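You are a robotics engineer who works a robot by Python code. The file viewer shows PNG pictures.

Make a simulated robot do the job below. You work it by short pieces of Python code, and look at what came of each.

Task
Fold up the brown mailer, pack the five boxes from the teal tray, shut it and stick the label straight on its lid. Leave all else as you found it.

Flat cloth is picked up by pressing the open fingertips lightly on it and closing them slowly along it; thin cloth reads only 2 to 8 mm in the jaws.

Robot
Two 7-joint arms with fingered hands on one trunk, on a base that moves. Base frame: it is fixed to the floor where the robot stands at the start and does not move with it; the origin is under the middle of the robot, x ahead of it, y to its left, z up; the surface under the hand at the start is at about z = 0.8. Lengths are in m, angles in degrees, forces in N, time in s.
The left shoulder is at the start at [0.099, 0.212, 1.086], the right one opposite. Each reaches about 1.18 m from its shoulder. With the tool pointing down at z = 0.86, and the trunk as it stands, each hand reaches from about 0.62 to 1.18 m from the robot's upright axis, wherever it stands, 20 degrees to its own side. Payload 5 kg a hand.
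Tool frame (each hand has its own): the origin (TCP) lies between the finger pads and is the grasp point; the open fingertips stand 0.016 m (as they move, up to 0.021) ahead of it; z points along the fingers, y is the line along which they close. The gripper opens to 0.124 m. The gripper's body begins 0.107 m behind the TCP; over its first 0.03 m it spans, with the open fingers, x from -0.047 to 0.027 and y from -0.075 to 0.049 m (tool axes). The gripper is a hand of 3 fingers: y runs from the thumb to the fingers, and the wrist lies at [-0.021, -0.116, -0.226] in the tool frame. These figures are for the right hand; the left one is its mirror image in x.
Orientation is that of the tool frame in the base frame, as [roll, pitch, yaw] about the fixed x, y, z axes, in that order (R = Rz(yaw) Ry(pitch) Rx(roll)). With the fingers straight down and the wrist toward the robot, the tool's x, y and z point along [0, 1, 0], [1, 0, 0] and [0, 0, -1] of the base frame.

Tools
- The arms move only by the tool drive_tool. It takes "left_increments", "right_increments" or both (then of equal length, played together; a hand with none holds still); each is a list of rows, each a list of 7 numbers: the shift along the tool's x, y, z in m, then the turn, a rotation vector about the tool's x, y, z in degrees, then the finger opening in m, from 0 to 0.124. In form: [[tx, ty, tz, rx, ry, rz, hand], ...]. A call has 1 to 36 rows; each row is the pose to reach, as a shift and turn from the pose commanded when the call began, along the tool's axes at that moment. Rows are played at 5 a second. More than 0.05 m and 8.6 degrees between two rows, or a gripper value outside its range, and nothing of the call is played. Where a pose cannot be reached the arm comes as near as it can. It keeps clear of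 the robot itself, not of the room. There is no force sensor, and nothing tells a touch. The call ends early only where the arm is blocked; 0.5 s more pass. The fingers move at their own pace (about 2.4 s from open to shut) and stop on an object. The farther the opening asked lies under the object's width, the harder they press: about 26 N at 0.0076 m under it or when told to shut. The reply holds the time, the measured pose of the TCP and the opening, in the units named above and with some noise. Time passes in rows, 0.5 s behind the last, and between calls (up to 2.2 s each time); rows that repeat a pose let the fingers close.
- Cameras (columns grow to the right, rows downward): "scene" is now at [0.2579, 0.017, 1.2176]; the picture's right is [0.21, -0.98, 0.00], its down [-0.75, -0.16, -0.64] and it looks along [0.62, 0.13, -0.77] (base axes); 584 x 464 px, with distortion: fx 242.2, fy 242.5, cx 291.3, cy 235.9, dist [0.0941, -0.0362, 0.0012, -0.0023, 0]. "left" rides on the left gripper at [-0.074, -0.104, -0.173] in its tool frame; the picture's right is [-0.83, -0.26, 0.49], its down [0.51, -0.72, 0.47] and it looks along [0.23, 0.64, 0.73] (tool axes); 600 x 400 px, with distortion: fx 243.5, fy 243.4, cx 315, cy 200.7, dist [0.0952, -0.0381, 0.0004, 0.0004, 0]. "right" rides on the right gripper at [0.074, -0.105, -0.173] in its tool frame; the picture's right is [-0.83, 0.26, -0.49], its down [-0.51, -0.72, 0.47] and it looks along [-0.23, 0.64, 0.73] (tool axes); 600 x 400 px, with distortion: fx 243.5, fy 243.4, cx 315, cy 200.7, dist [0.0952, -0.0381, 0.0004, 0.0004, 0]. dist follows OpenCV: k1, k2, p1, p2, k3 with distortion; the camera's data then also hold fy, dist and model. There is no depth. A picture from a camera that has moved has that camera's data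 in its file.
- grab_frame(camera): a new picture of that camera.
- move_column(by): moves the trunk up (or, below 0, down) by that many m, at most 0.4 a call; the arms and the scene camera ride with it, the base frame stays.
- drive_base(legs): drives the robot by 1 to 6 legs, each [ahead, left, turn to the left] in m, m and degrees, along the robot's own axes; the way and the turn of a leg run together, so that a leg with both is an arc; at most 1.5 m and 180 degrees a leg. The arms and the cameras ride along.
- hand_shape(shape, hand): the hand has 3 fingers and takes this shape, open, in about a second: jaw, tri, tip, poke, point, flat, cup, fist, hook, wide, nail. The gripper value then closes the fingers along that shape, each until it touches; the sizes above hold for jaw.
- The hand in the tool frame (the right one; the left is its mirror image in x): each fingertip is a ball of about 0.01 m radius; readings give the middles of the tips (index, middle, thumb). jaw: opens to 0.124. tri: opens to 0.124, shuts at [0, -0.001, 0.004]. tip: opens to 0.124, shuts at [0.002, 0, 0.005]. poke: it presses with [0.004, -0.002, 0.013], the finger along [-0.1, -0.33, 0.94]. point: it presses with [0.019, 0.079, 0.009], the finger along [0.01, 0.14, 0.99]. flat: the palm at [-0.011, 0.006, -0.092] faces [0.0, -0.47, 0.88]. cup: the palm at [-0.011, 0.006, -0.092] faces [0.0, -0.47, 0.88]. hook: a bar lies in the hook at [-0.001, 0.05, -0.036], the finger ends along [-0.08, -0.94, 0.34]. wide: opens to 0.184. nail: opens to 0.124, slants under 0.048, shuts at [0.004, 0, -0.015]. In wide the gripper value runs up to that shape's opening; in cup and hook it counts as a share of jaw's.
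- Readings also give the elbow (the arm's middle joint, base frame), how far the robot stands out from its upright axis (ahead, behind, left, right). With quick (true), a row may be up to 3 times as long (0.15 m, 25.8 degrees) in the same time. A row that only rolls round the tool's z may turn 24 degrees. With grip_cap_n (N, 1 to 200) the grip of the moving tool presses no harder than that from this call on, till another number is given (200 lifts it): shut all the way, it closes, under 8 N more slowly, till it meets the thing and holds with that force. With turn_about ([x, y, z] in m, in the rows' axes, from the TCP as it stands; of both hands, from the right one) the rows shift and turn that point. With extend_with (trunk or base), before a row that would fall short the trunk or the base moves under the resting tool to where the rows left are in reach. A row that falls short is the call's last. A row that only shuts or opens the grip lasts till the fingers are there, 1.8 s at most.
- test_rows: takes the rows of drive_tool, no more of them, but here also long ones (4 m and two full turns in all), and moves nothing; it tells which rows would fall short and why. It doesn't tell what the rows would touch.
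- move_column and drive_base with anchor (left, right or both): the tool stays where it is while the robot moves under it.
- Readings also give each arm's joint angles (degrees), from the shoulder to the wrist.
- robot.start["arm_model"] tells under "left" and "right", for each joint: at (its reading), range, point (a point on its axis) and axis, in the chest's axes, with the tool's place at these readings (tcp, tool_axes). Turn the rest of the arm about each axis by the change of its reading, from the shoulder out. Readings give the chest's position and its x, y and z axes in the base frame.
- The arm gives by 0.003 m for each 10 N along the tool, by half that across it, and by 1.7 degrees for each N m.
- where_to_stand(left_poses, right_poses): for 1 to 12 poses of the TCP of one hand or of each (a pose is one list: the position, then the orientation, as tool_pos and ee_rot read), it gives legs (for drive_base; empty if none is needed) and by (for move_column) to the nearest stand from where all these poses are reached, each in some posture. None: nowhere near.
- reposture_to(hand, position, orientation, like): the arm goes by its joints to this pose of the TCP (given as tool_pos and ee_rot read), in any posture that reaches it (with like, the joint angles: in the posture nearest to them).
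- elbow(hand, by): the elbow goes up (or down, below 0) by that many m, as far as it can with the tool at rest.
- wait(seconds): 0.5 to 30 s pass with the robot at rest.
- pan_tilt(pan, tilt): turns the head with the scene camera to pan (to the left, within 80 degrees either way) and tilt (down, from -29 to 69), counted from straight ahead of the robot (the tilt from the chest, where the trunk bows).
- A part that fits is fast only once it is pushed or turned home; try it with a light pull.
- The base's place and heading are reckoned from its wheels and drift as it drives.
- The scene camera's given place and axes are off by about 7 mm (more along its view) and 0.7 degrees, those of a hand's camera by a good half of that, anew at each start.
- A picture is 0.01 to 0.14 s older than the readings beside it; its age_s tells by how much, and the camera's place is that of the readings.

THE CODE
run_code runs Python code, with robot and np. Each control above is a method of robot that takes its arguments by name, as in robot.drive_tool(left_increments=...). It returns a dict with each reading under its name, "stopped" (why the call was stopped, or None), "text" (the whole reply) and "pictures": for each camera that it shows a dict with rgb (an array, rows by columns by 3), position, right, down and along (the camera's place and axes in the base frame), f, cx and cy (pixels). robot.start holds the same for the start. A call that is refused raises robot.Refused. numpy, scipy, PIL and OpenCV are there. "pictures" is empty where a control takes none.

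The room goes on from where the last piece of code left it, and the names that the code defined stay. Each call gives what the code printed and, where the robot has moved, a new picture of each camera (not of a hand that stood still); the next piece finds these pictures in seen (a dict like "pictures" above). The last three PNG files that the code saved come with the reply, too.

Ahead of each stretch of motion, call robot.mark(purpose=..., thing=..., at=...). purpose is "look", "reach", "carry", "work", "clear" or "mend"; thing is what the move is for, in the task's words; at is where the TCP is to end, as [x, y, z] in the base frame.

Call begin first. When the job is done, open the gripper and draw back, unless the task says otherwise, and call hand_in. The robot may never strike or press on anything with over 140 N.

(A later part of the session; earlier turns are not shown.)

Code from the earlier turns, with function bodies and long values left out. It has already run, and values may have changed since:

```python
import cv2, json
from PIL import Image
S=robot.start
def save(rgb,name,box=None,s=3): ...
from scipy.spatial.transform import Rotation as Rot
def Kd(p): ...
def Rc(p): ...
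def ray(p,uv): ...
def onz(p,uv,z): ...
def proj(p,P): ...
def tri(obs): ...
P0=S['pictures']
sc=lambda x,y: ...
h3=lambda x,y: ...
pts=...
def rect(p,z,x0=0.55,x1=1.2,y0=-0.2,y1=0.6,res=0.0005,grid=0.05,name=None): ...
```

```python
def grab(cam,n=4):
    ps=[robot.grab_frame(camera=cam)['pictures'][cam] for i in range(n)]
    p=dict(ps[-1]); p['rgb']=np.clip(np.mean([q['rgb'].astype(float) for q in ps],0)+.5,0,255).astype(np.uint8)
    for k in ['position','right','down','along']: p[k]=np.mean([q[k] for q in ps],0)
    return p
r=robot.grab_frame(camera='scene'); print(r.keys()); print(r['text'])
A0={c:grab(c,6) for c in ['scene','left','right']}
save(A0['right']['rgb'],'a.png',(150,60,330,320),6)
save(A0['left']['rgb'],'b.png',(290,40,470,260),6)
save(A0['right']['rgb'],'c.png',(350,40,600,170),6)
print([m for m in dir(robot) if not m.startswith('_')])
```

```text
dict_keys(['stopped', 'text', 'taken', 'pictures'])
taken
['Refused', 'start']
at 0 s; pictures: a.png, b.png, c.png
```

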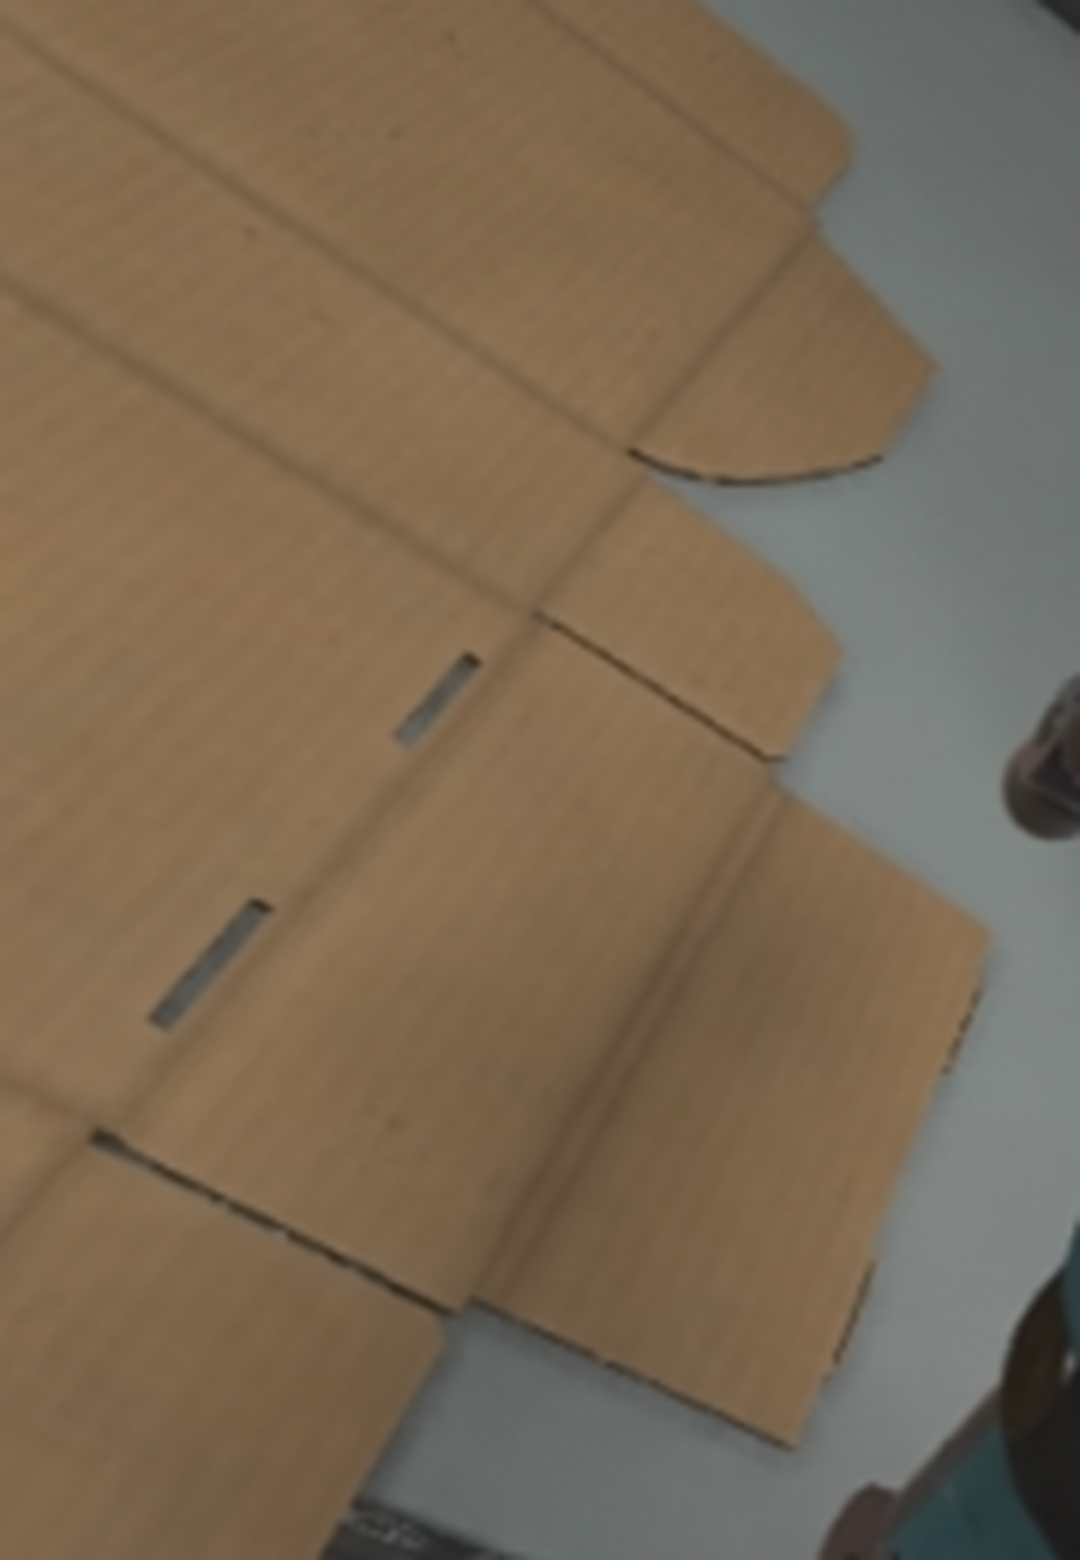

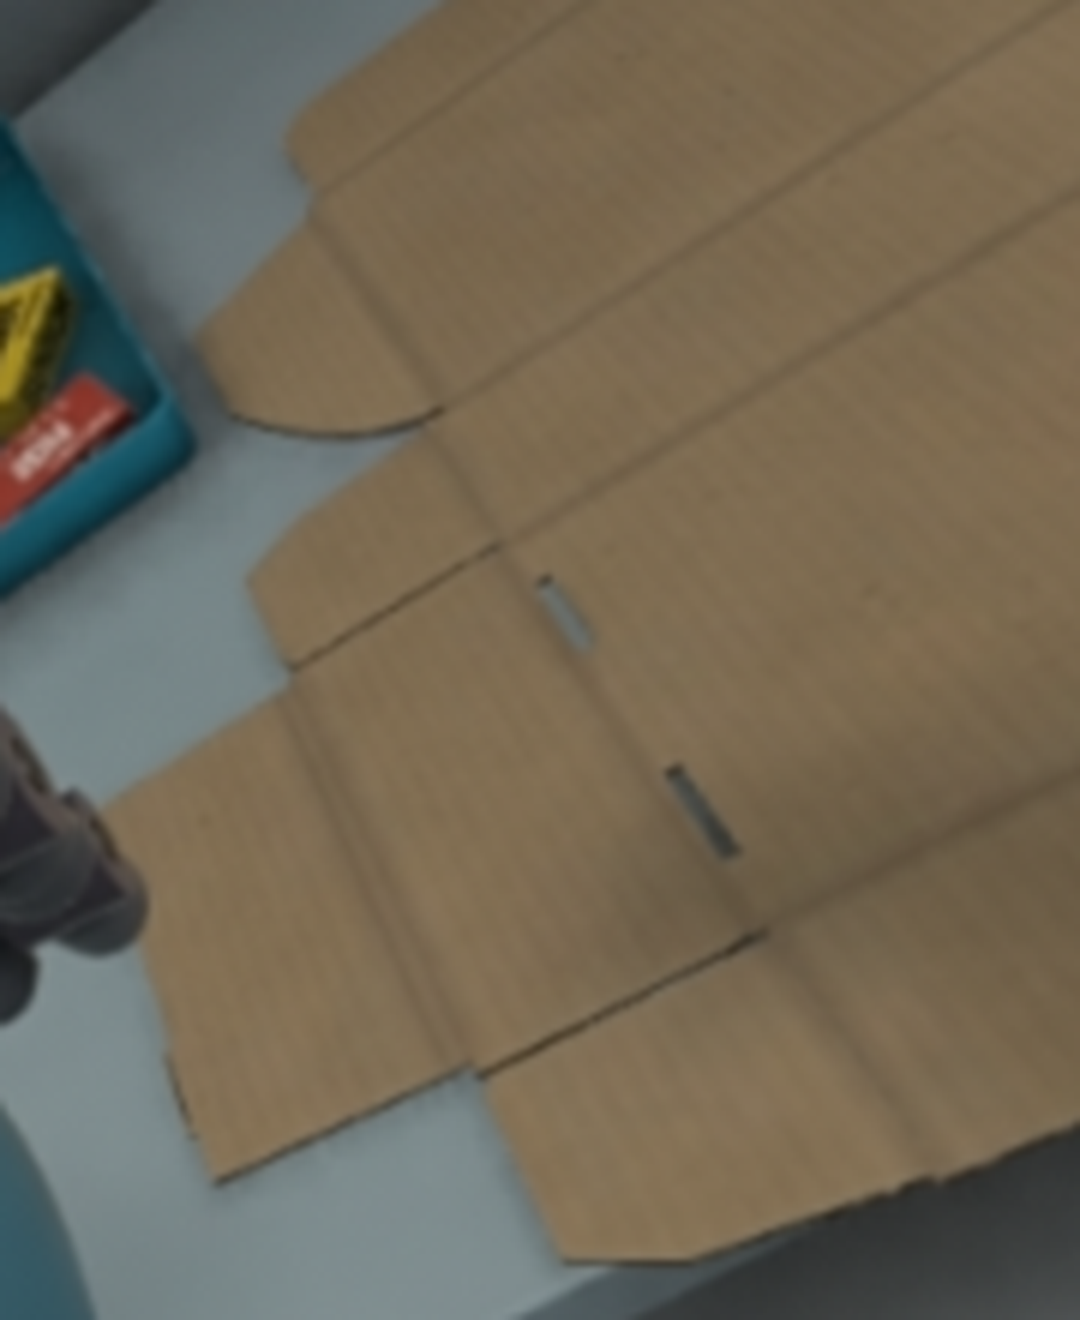

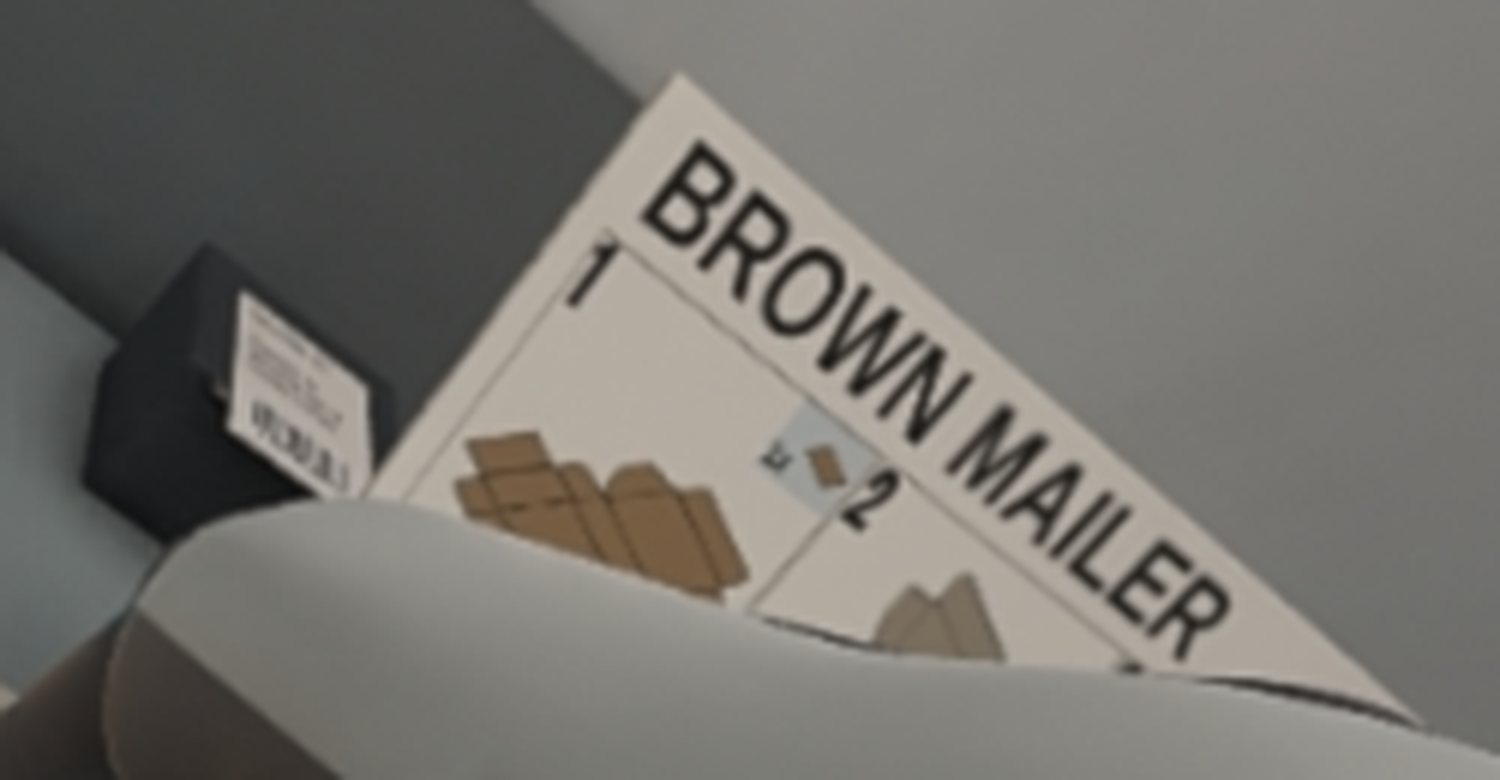

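```python
from scipy.optimize import least_squares
AM=S['arm_model']
def rv(a,deg): return Rot.from_rotvec(np.asarray(a,float)/np.linalg.norm(a)*np.radians(deg)).as_matrix()
def eul(R): return Rot.from_matrix(R).as_euler('xyz',degrees=True)
def Re(e): return Rot.from_euler('xyz',e,degrees=True).as_matrix()
def _rod(a,t):
    K=np.array([[0,-a[2],a[1]],[a[2],0,-a[0]],[-a[1],a[0],0]]); return np.eye(3)+np.sin(t)*K+(1-np.cos(t))*K@K
for h in AM:
    m=AM[h]; m['_ax']=np.array(m['axis'])/np.linalg.norm(m['axis'],axis=1)[:,None]; m['_pt']=np.array(m['point']); m['_R']=Rot.from_matrix(np.array(m['tool_axes']).T).as_matrix()
def fk(h,q,chest):
    m=AM[h]; R=np.eye(3); t=np.zeros(3); pts=[]
    for i in range(7):
        pts.append(R@m['_pt'][i]+t)
        Ri=_rod(m['_ax'][i],np.radians(q[i]-m['at'][i])); ti=m['_pt'][i]-Ri@m['_pt'][i]
        t=R@ti+t; R=R@Ri
    cp,cR=chest
    return cR@(R@np.array(m['tcp'])+t)+cp, cR@R@m['_R'], np.array(pts)@cR.T+cp
def chest_of(r): return np.array(r['chest position']),Rot.from_matrix(np.array(r['chest axes']).T).as_matrix()
CH0=chest_of(S)
for h in ['left','right']:
    p,R,pts=fk(h,S[h+'_joint angles'],CH0); print(p,eul(R),S[h+'_tool_pos']); print(pts)
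def ik(h,p,R,chest,q0,margin=3,w=2e-4):
    rg=np.array(AM[h]['range']); lo=rg[:,0]+margin; hi=rg[:,1]-margin
    q0=np.clip(q0,lo+1e-3,hi-1e-3)
    def f(q):
        a,B,_=fk(h,q,chest)
        return np.r_[(a-p)*10,Rot.from_matrix(B@R.T).as_rotvec(),w*(q-q0)/10]
    s=least_squares(f,q0,bounds=(lo,hi),max_nfev=60)
    e=f(s.x); return s.x,np.linalg.norm(e[:3])/10,np.degrees(np.linalg.norm(e[3:6]))
# rack post and other landmarks
for uv in [(190,303),(470,353),(70,190),(584,256)]:
    print(uv,onz(P0['scene'],uv,0.0),onz(P0['scene'],uv,0.809))
save(A0['scene']['rgb'],'a.png',(0,0,290,320),5)
save(A0['scene']['rgb'],'b.png',(330,0,584,260),5)
```

```text
[0.5986 0.4069 0.9635] [-179.9647   -0.0053   89.998 ] [0.5981, 0.4065, 0.9643]
[[0.099  0.1272 1.0858]
 [0.099  0.211  1.0858]
 [0.1362 0.327  1.0098]
 [0.2525 0.6012 0.8526]
 [0.3441 0.5625 0.9591]
 [0.4829 0.4282 1.189 ]
 [0.5161 0.4282 1.1451]]
[ 0.685  -0.0765  0.9519] [179.9516   0.0153  89.9319] [0.684, -0.0745, 0.9511]
[[ 0.099  -0.1287  1.0858]
 [ 0.099  -0.2124  1.0858]
 [ 0.2071 -0.2864  1.027 ]
 [ 0.4829 -0.4376  0.9066]
 [ 0.5347 -0.3311  0.9915]
 [ 0.569  -0.0977  1.1773]
 [ 0.6021 -0.0977  1.1334]]
(190, 303) [0.691  0.6474 0.    ] [0.4032 0.2286 0.809 ]
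(470, 353) [ 0.741  -0.7073  0.    ] [ 0.42   -0.2261  0.809 ]
(70, 190) [1.3363 1.8853 0.    ] [0.6198 0.644  0.809 ]
(584, 256) [ 1.4501 -1.4729  0.    ] [ 0.658 -0.483  0.809]
at 0 s; pictures: a.png, b.png
```

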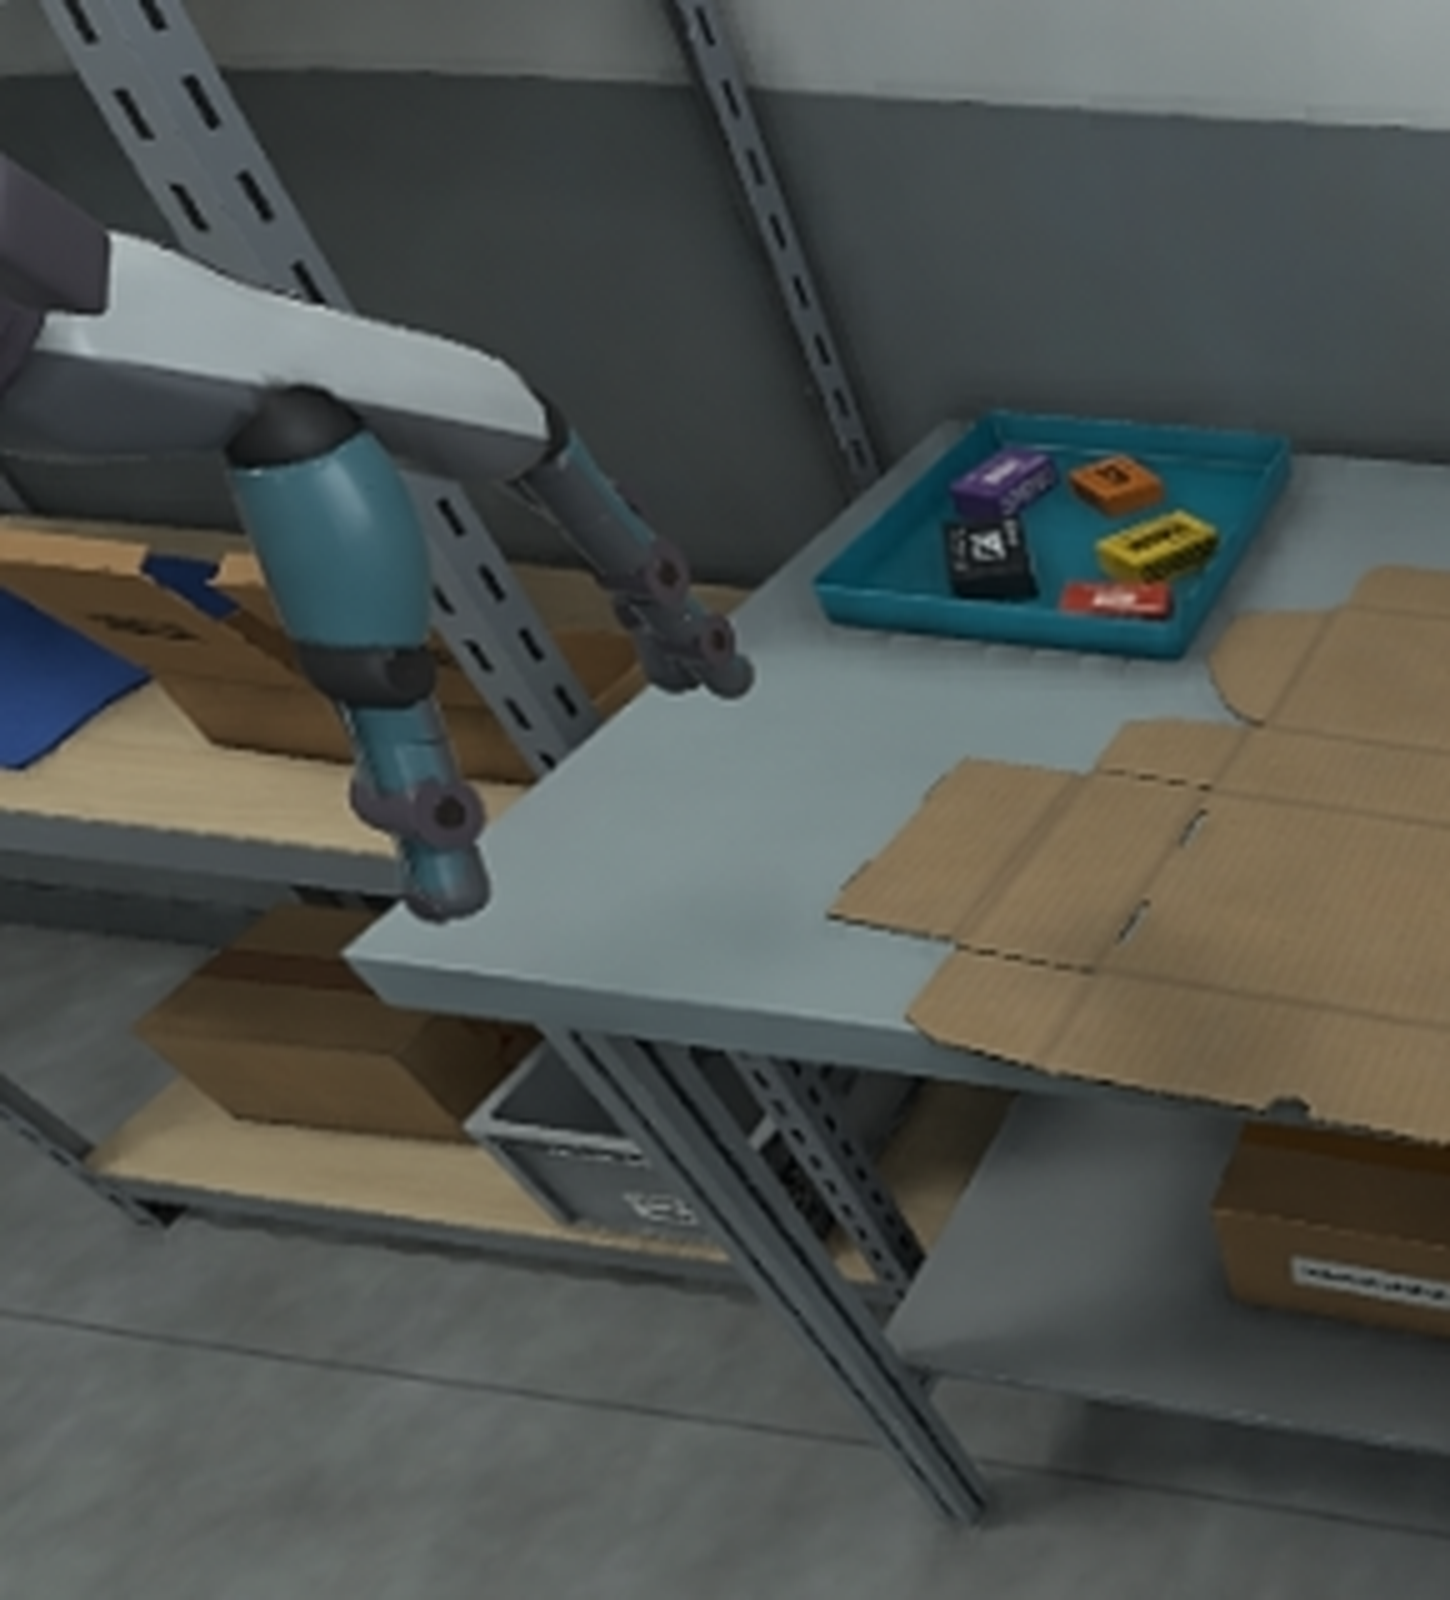

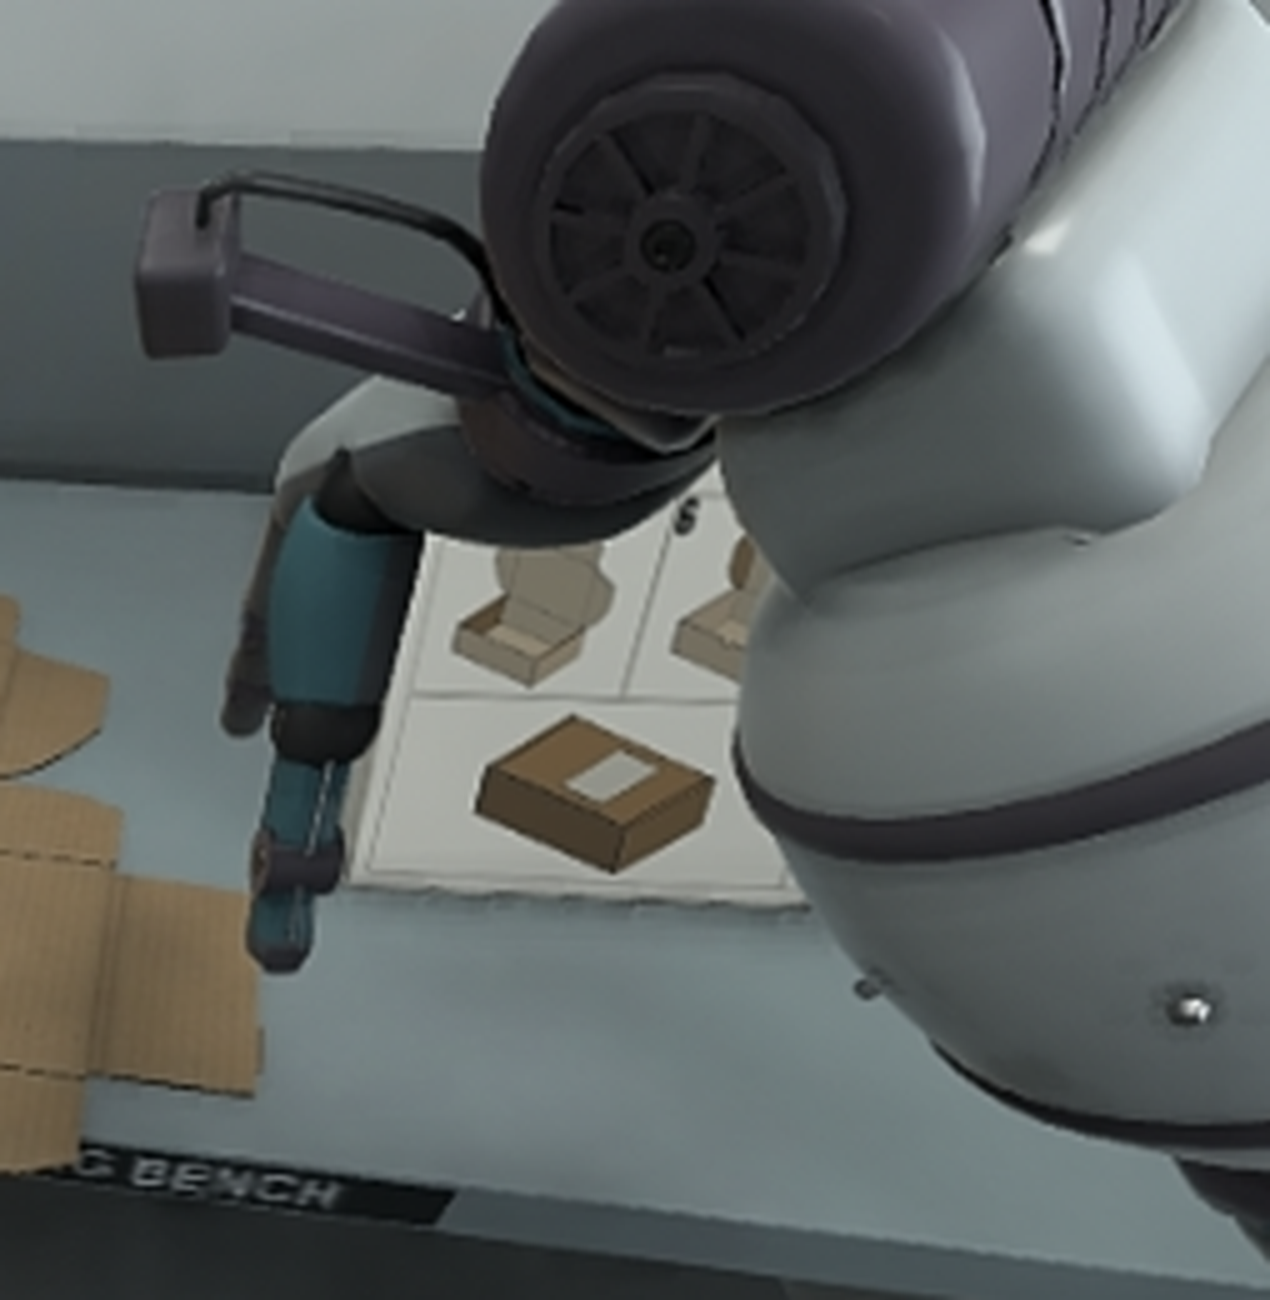

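```python
def onplane(p,uv,P,n):
    o,v=ray(p,uv); n=np.asarray(n,float); return o+v*((np.asarray(P)-o)@n)/(v@n)
b5=lambda x,y:(330+(x+.5)/5-.5,(y+.5)/5-.5)
a5=lambda x,y:((x+.5)/5-.5,(y+.5)/5-.5)
print('card BL',tri([(A0['scene'],b5(350,884)),(A0['right'],h3(1018,662))]))
print('card bottom',onz(A0['scene'],b5(800,905),0.812))
for y in [-0.14,-0.15,-0.16]: print('card TL',onplane(A0['right'],h3(1388,157),[0,y,0],[0,1,0]))
print('disp',onz(A0['right'],h3(1092,358),0.809),onz(A0['right'],h3(1135,392),0.809),onz(A0['right'],h3(1098,305),0.809))
print('rack post foot',onz(A0['scene'],a5(900,1330),0.0), 'top',onplane(A0['scene'],a5(170,100),[0.88,0,0],[1,0,0]),onplane(A0['scene'],a5(560,740),[0.88,0,0],[1,0,0]))
print('wall',onz(A0['scene'],a5(1400,465),0.809),onz(A0['scene'],b5(260,492),0.809))
def tool(r,h): return np.array(r[h+'_tool_pos']),Re(r[h+'_ee_rot'])
def to_tool(r,h,P):
    p,R=tool(r,h); return (np.asarray(P)-p)@R
for n,s_,l_ in [('thumb DIP',a5(450,810),h3(1038,987)),('index tip',a5(730,676),h3(918,572)),('index DIP',a5(716,640),h3(918,535)),('index PIP',a5(666,572),h3(878,495)),('thumb PIP',a5(400,680),h3(938,870)),('thumb base',a5(295,440),h3(655,650))]:
    X,e=tri([(A0['scene'],s_),(A0['left'],l_)]); print(n,to_tool(S,'left',X),e)
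# overlay fingertips
def tips_world(r,h):
    p,R=tool(r,h); return np.array(r[h+'_fingertips'])@R.T+p
def overlay(p,P,name,box=None,s=4,rad=None,lines=None,col=(255,0,0)):
    im=Image.fromarray(p['rgb'])
    if box is None: box=(0,0,im.width,im.height)
    im=np.array(im.crop(box).resize(((box[2]-box[0])*s,(box[3]-box[1])*s),Image.LANCZOS))
    f=lambda uv:(uv-np.array(box[:2])+.5)*s-.5
    if P is not None:
      for X in np.asarray(P).reshape(-1,3):
        uv=f(proj(p,X)[0]); 
        if abs(uv).max()>2e4: continue
        cv2.circle(im,tuple(np.round(uv).astype(int)),2,col,-1)
        if rad:
            d=X-np.array(p['position']); d/=np.linalg.norm(d); a=np.cross(d,[0.3,0.2,1]); a/=np.linalg.norm(a); b=np.cross(d,a)
            t=np.linspace(0,2*np.pi,30); c=f(proj(p,X+rad*(np.outer(np.cos(t),a)+np.outer(np.sin(t),b))))
            cv2.polylines(im,[np.round(c).astype(np.int32)],True,col,1,cv2.LINE_AA)
    for L in (lines or []):
        L=np.asarray(L); 
        for a,b in zip(L[:-1],L[1:]):
            c=proj(p,np.linspace(a,b,12)); c=f(c[c[:,0]>-9e3])
            if len(c)>1: cv2.polylines(im,[np.round(c*8).astype(np.int32)],False,(0,255,0),1,cv2.LINE_AA,3)
    if name: Image.fromarray(im).save(name)
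    return im
T=np.r_[tips_world(S,'left'),tips_world(S,'right')]
overlay(A0['scene'],T,'a.png',(50,100,430,220),4,0.01)
i1=overlay(A0['left'],T,None,(240,130,400,400),4,0.01); i2=overlay(A0['right'],T,None,(240,130,400,400),4,0.01)
Image.fromarray(np.hstack([i1,i2])).save('b.png')
```

```text
card BL (array([ 0.8408, -0.1525,  0.8167]), array([0.0006, 0.0006]))
card bottom [ 0.8698 -0.3708  0.812 ]
card TL [ 0.9856 -0.14    1.0676]
card TL [ 1.015  -0.15    1.0634]
card TL [ 1.0444 -0.16    1.0592]
disp [ 1.1956 -0.1512  0.809 ] [ 1.1927 -0.2013  0.809 ] [ 1.2836 -0.1423  0.809 ]
rack post foot [0.8905 0.8135 0.    ] top [0.88   0.7533 1.0807] [0.88   0.7561 0.7565]
wall [1.3197 0.2893 0.809 ] [ 1.3452 -0.1148  0.809 ]
thumb DIP [-0.0174 -0.0729 -0.0245] [0.001 0.001]
index tip [-0.013   0.0614  0.0008] [0.0021 0.0021]
index DIP [-0.0242  0.0525 -0.0204] [0.0033 0.0033]
index PIP [-0.0271  0.0423 -0.0498] [0.0033 0.0033]
thumb PIP [-0.0195 -0.0605 -0.0608] [0.0026 0.0026]
thumb base [-0.0181 -0.0441 -0.119 ] [0.0029 0.0029]
at 0 s; pictures: a.png, b.png
```

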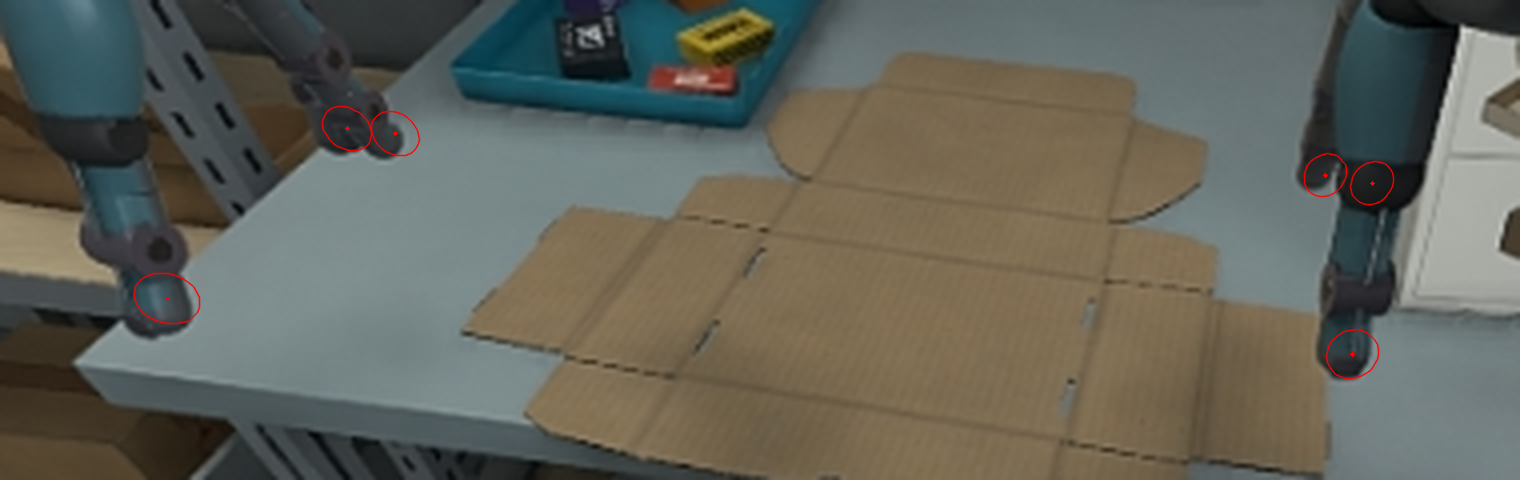

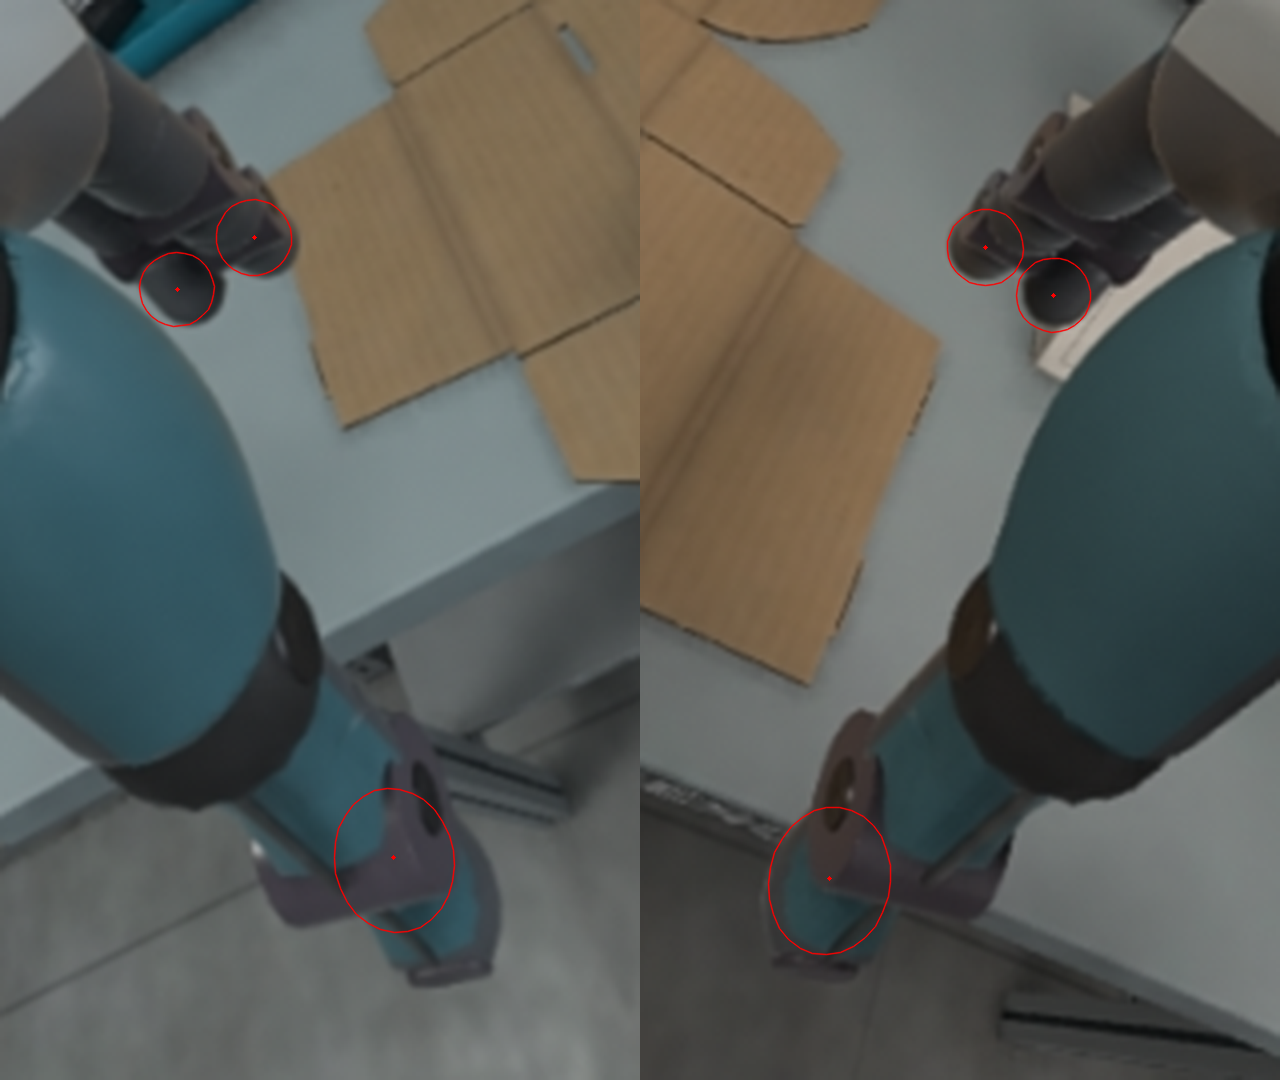

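```python
def Rzy(z,y):
    z=np.asarray(z,float); z=z/np.linalg.norm(z); y=np.asarray(y,float); y=y-z*(y@z); y/=np.linalg.norm(y)
    return np.stack([np.cross(y,z),y,z],1)
def Rhe(head,elev,roll=0):
    # tool z points to heading (deg from +x, left positive), elev deg below horizontal; thumb underneath; roll about tool z
    c,s=np.cos(np.radians(head)),np.sin(np.radians(head)); e=np.radians(elev)
    z=np.array([c*np.cos(e),s*np.cos(e),-np.sin(e)]); y=np.array([c*np.sin(e),s*np.sin(e),np.cos(e)])
    return Rzy(z,y)@rv([0,0,1],roll)
TH=np.array([0,-0.072,0.002])
cands={'L front':('left',np.array([0.615,0.23,0.80]),Rhe(0,35),TH),
'L front2':('left',np.array([0.71,0.23,0.86]),Rhe(0,45),TH),
'L side':('left',np.array([0.77,0.45,0.822]),Rhe(-90,35),TH),
'L side60':('left',np.array([0.77,0.45,0.822]),Rhe(-65,35),TH),
'L backear':('left',np.array([0.88,0.37,0.822]),Rhe(-90,35),TH),
'L back':('left',np.array([0.83,0.26,0.87]),Rhe(-90,35),TH),
'L roll':('left',np.array([0.76,0.26,0.94]),Rhe(0,90),0*TH),
'L press':('left',np.array([0.76,0.26,0.83]),Rhe(0,90),0*TH),
'L pinch':('left',np.array([0.76,0.285,0.83]),Rhe(-90,90),0*TH),
'R hold':('right',np.array([0.76,0.1,0.825]),Rhe(90,90),0*TH),
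'R hold tilt':('right',np.array([0.76,0.1,0.825]),rv([0,1,0],-25)@Rhe(90,90),0*TH)}
for dx,dy,dz in [(0,0,0),(0,0.164,0),(0,0.164,0.12),(0.08,0.164,0.12)]:
    print(dx,dy,dz)
    ch=(CH0[0]+[dx,dy,dz],CH0[1])
    for k,(h,p,R,o) in cands.items():
        q,e,a=ik(h,p-R@o,R,ch,np.array(S[h+'_joint angles']))
        print('  %-12s'%k,np.round(q),round(e,3),round(a,1),fk(h,q,ch)[2][3].round(2))
```

```text
0 0 0
  L front      [ 26.   9.   4. 141.   5. -35.   6.] 0.005 4.2 [0.05 0.29 0.62]
  L front2     [ 55.  38. -16. 133.   1. -64.  41.] 0.0 0.0 [0.25 0.5  0.74]
  L side       [  80.   35.    4.   57.  121. -110.  -72.] 0.0 0.0 [0.39 0.49 0.83]
  L side60     [ 65.  34.  15.  77. 113. -86. -65.] 0.0 0.0 [0.32 0.49 0.76]
  L backear    [  96.   26.   -1.   35.  108. -110.  -82.] 0.0 0.0 [0.49 0.42 0.9 ]
  L back       [  83.   18.    6.   67.  107. -102.  -63.] 0.0 0.0 [0.45 0.37 0.8 ]
  L roll       [  85.   39.  -22.  115.   42. -107.   34.] 0.0 0.0 [0.41 0.5  0.86]
  L press      [ 73.  39. -22. 116.  36. -98.  32.] 0.0 0.0 [0.35 0.5  0.8 ]
  L pinch      [  82.   37.  -19.   89.   84. -106.  -57.] 0.0 0.0 [0.4  0.49 0.84]
  R hold       [ 94.  15. -46.  88.  76. -88. -33.] 0.0 0.0 [ 0.51 -0.31  0.86]
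  R hold tilt  [ 94.  23. -55. 105.  60. -72. -33.] 0.0 0.0 [ 0.49 -0.37  0.86]
0 0.164 0
  L front      [ 44.  24. -37. 140. -39. -64.  48.] 0.0 0.0 [0.19 0.55 0.65]
  L front2     [ 66.  24. -36. 131. -16. -77.  44.] 0.0 0.0 [0.34 0.55 0.71]
  L side       [ 73.  34. -10.  76. 128. -89. -70.] 0.0 0.0 [0.37 0.64 0.79]
  L side60     [ 60.  32.   3.  94. 111. -68. -59.] 0.0 0.0 [0.3  0.63 0.73]
  L backear    [ 87.  22. -11.  56. 116. -92. -74.] 0.0 0.0 [0.47 0.54 0.83]
  L back       [ 81.  19. -14.  76. 114. -81. -63.] 0.0 0.0 [0.45 0.52 0.79]
  L roll       [  93.   26.  -36.  115.   35. -112.   46.] 0.0 0.0 [0.48 0.57 0.87]
  L press      [ 91.  36. -50. 115.  37. -97.  55.] 0.0 0.0 [0.44 0.63 0.87]
  L pinch      [ 87.  29. -31.  93.  82. -98. -45.] 0.0 0.0 [0.45 0.59 0.84]
  R hold       [ 98.  35. -52.  93.  91. -82. -41.] 0.0 0.0 [ 0.47 -0.3   0.91]
  R hold tilt  [ 92.  41. -51. 110.  73. -67. -42.] 0.0 0.0 [ 0.42 -0.34  0.89]
0 0.164 0.12
  L front      [ 34.  25. -37. 130. -54. -51.  63.] 0.0 0.0 [0.11 0.56 0.76]
  L front2     [ 52.  22. -34. 125. -26. -62.  46.] 0.0 0.0 [0.25 0.53 0.78]
  L side       [ 69.  31. -10.  68. 125. -93. -81.] 0.0 0.0 [0.35 0.62 0.88]
  L side60     [ 56.  23.   8.  86. 107. -75. -71.] 0.0 0.0 [0.28 0.57 0.81]
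  L backear    [ 85.  20. -13.  45. 115. -95. -87.] 0.0 0.0 [0.46 0.53 0.93]
  L back       [ 76.  19. -17.  70. 116. -81. -75.] 0.0 0.0 [0.42 0.52 0.88]
  L roll       [ 93.  38. -55. 115.  38. -94.  58.] 0.0 0.0 [0.44 0.64 1.01]
  L press      [ 70.  26. -36. 112.  18. -94.  41.] 0.0 0.0 [0.37 0.56 0.85]
  L pinch      [ 83.  34. -42.  91.  84. -84. -52.] 0.0 0.0 [0.42 0.63 0.95]
  R hold       [ 80.  26. -36.  90.  75. -89. -49.] 0.0 0.0 [ 0.42 -0.24  0.91]
  R hold tilt  [ 75.  35. -42. 106.  64. -67. -52.] 0.0 0.0 [ 0.38 -0.31  0.91]
0.08 0.164 0.12
  L front      [ 21.  22. -35. 137. -61. -47.  61.] 0.0 0.0 [0.09 0.54 0.76]
  L front2     [ 45.  24. -36. 135. -31. -66.  47.] 0.0 0.0 [0.27 0.55 0.77]
  L side       [ 58.  38. -10.  83. 131. -86. -80.] 0.0 0.0 [0.35 0.67 0.87]
  L side60     [ 44.  31.   6.  98. 115. -67. -71.] 0.0 0.0 [0.27 0.62 0.81]
  L backear    [ 71.  22.  -7.  68. 115. -92. -79.] 0.0 0.0 [0.46 0.55 0.86]
  L back       [ 66.  22. -14.  86. 115. -78. -69.] 0.0 0.0 [0.43 0.55 0.84]
  L roll       [  78.   32.  -39.  127.   29. -108.   51.] 0.0 0.0 [0.48 0.61 0.91]
  L press      [ 77.  40. -53. 124.  26. -92.  60.] 0.0 0.0 [0.45 0.66 0.93]
  L pinch      [ 69.  31. -26. 104.  75. -94. -47.] 0.0 0.0 [0.43 0.6  0.87]
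  R hold       [ 77.  34. -41. 104.  78. -83. -41.] 0.0 0.0 [ 0.47 -0.3   0.91]
  R hold tilt  [ 77.  45. -51. 119.  62. -61. -41.] 0.0 0.0 [ 0.43 -0.37  0.95]
at 0 s; pictures: none, as the robot has not moved
```

```python
robot.mark(purpose='reach',thing='brown mailer',at=[0.684,-0.075,0.951])
r=robot.move_column(by=0.15,anchor='both'); print(r['text'])
r=robot.drive_base(legs=[[0,0.16,0]],anchor='both'); print(r['text'])
r=robot.pan_tilt(pan=0,tilt=r['head pan, tilt'][1]); print(r['text'])
ST=r
```

```text
time_s: 2.9
left_tool_pos: [0.5973, 0.408, 0.9622]
left_ee_rot: [-180.0, -0.1, 90.0]
left_width: 0.1236
left_shape: jaw
left_fingertips: [[-0.0098, 0.0715, 0.0044], [0.0163, 0.0714, 0.0054], [0.0007, -0.0721, 0.0027]]
left_joint angles: [36.9, 47.0, 10.1, 128.6, 46.3, -96.0, 21.4]
left_elbow: [0.1609, 0.563, 0.9179]
right_tool_pos: [0.6855, -0.0748, 0.9504]
right_ee_rot: [-180.0, 0.0, 90.0]
right_width: 0.1237
right_shape: jaw
right_fingertips: [[0.0086, 0.0713, 0.0035], [-0.0151, 0.0719, 0.0057], [-0.0003, -0.0726, 0.0019]]
right_joint angles: [79.6, 35.5, -52.1, 121.7, 33.7, -99.8, 59.8]
right_elbow: [0.4062, -0.4668, 0.9969]
trunk travel left (down, up): [-0.425, 0.138]
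robot x, y, heading: [0.0016, 0.001, -0.1]
stands out: [0.78, 0.262, 0.66, 0.559]
chest position: [0.0563, 0.0007, 1.2391]
chest axes: [[0.8839, 0.0, -0.4677], [0.0, 1.0, 0.0], [0.4677, 0.0, 0.8839]]
head pan, tilt: [11.9, 50.4]
time_s: 6.8
left_tool_pos: [0.5974, 0.4094, 0.9639]
left_ee_rot: [179.9, -0.1, 90.1]
left_width: 0.1236
left_shape: jaw
left_fingertips: [[-0.0098, 0.0715, 0.0044], [0.0163, 0.0714, 0.0054], [0.0007, -0.0721, 0.0027]]
left_joint angles: [50.2, 38.4, -11.8, 135.7, 34.1, -106.5, 35.5]
left_elbow: [0.2487, 0.6636, 0.8915]
right_tool_pos: [0.6851, -0.0738, 0.9522]
right_ee_rot: [179.9, 0.0, 90.1]
right_width: 0.1237
right_shape: jaw
right_fingertips: [[0.0086, 0.0713, 0.0035], [-0.0151, 0.0719, 0.0057], [-0.0003, -0.0726, 0.0019]]
right_joint angles: [72.6, 53.7, -42.2, 123.4, 43.1, -87.6, 51.0]
right_elbow: [0.3069, -0.4216, 1.0367]
trunk travel left (down, up): [-0.426, 0.138]
robot x, y, heading: [0.0001, 0.1626, 0.1]
stands out: [0.781, 0.262, 0.594, 0.678]
chest position: [0.0552, 0.1605, 1.2394]
chest axes: [[0.8842, 0.0019, -0.467], [-0.002, 1.0, 0.0003], [0.467, 0.0007, 0.8842]]
head pan, tilt: [11.9, 50.4]
time_s: 8.0
left_tool_pos: [0.5974, 0.4099, 0.9637]
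left_ee_rot: [179.9, -0.1, 90.1]
left_width: 0.1236
left_shape: jaw
left_fingertips: [[-0.0098, 0.0715, 0.0044], [0.0163, 0.0714, 0.0054], [0.0007, -0.0721, 0.0027]]
left_joint angles: [50.2, 38.4, -11.8, 135.6, 34.1, -106.5, 35.5]
left_elbow: [0.2477, 0.6647, 0.8917]
right_tool_pos: [0.6851, -0.0739, 0.9511]
right_ee_rot: [179.9, 0.0, 90.1]
right_width: 0.1237
right_shape: jaw
right_fingertips: [[0.0086, 0.0713, 0.0035], [-0.0151, 0.0719, 0.0057], [-0.0003, -0.0726, 0.0019]]
right_joint angles: [72.6, 53.7, -42.2, 123.4, 43.1, -87.6, 51.0]
right_elbow: [0.3044, -0.4204, 1.0365]
trunk travel left (down, up): [-0.426, 0.138]
robot x, y, heading: [0.0001, 0.1627, 0.1]
stands out: [0.781, 0.261, 0.595, 0.677]
chest position: [0.0552, 0.161, 1.2394]
chest axes: [[0.8842, 0.0018, -0.4671], [-0.0021, 1.0, 0.0], [0.4671, 0.001, 0.8842]]
head pan, tilt: [0.0, 50.4]
at 8 s; pictures: scene
```

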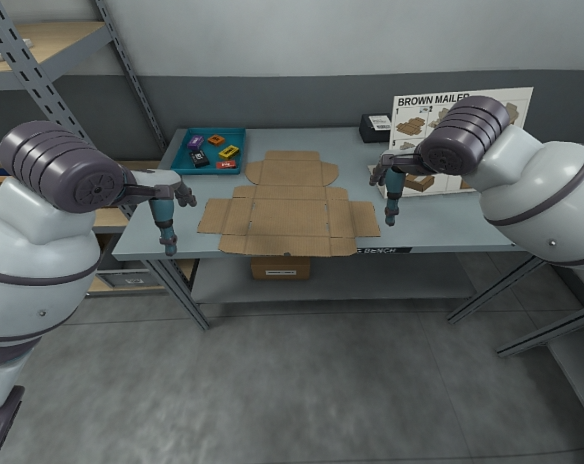

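```python
LOG=[]
def snap(cams=('scene','left','right'),n=4,tag=''):
    d={c:grab(c,n) for c in cams}; d['st']=ST; d['tag']=tag; LOG.append(d); return d
A0['st']=S; A0['tag']='start'; LOG.append(A0)
A1=snap(n=6,tag='stand')
save(A1['scene']['rgb'],'a.png',(350,75,545,205),8)
i1=rect(A1['right'],0.812,x0=0.58,x1=1.18,y0=-0.14,y1=0.46); Image.fromarray(i1).save('b.png')
i1=rect(A1['left'],0.812,x0=0.58,x1=1.18,y0=-0.14,y1=0.46); Image.fromarray(i1).save('c.png')
print(A1['scene']['position'],A1['scene']['along'])
```

```text
[0.2198 0.1615 1.3727] [ 0.6373  0.0017 -0.7706]
at 8 s; pictures: a.png, b.png, c.png
```

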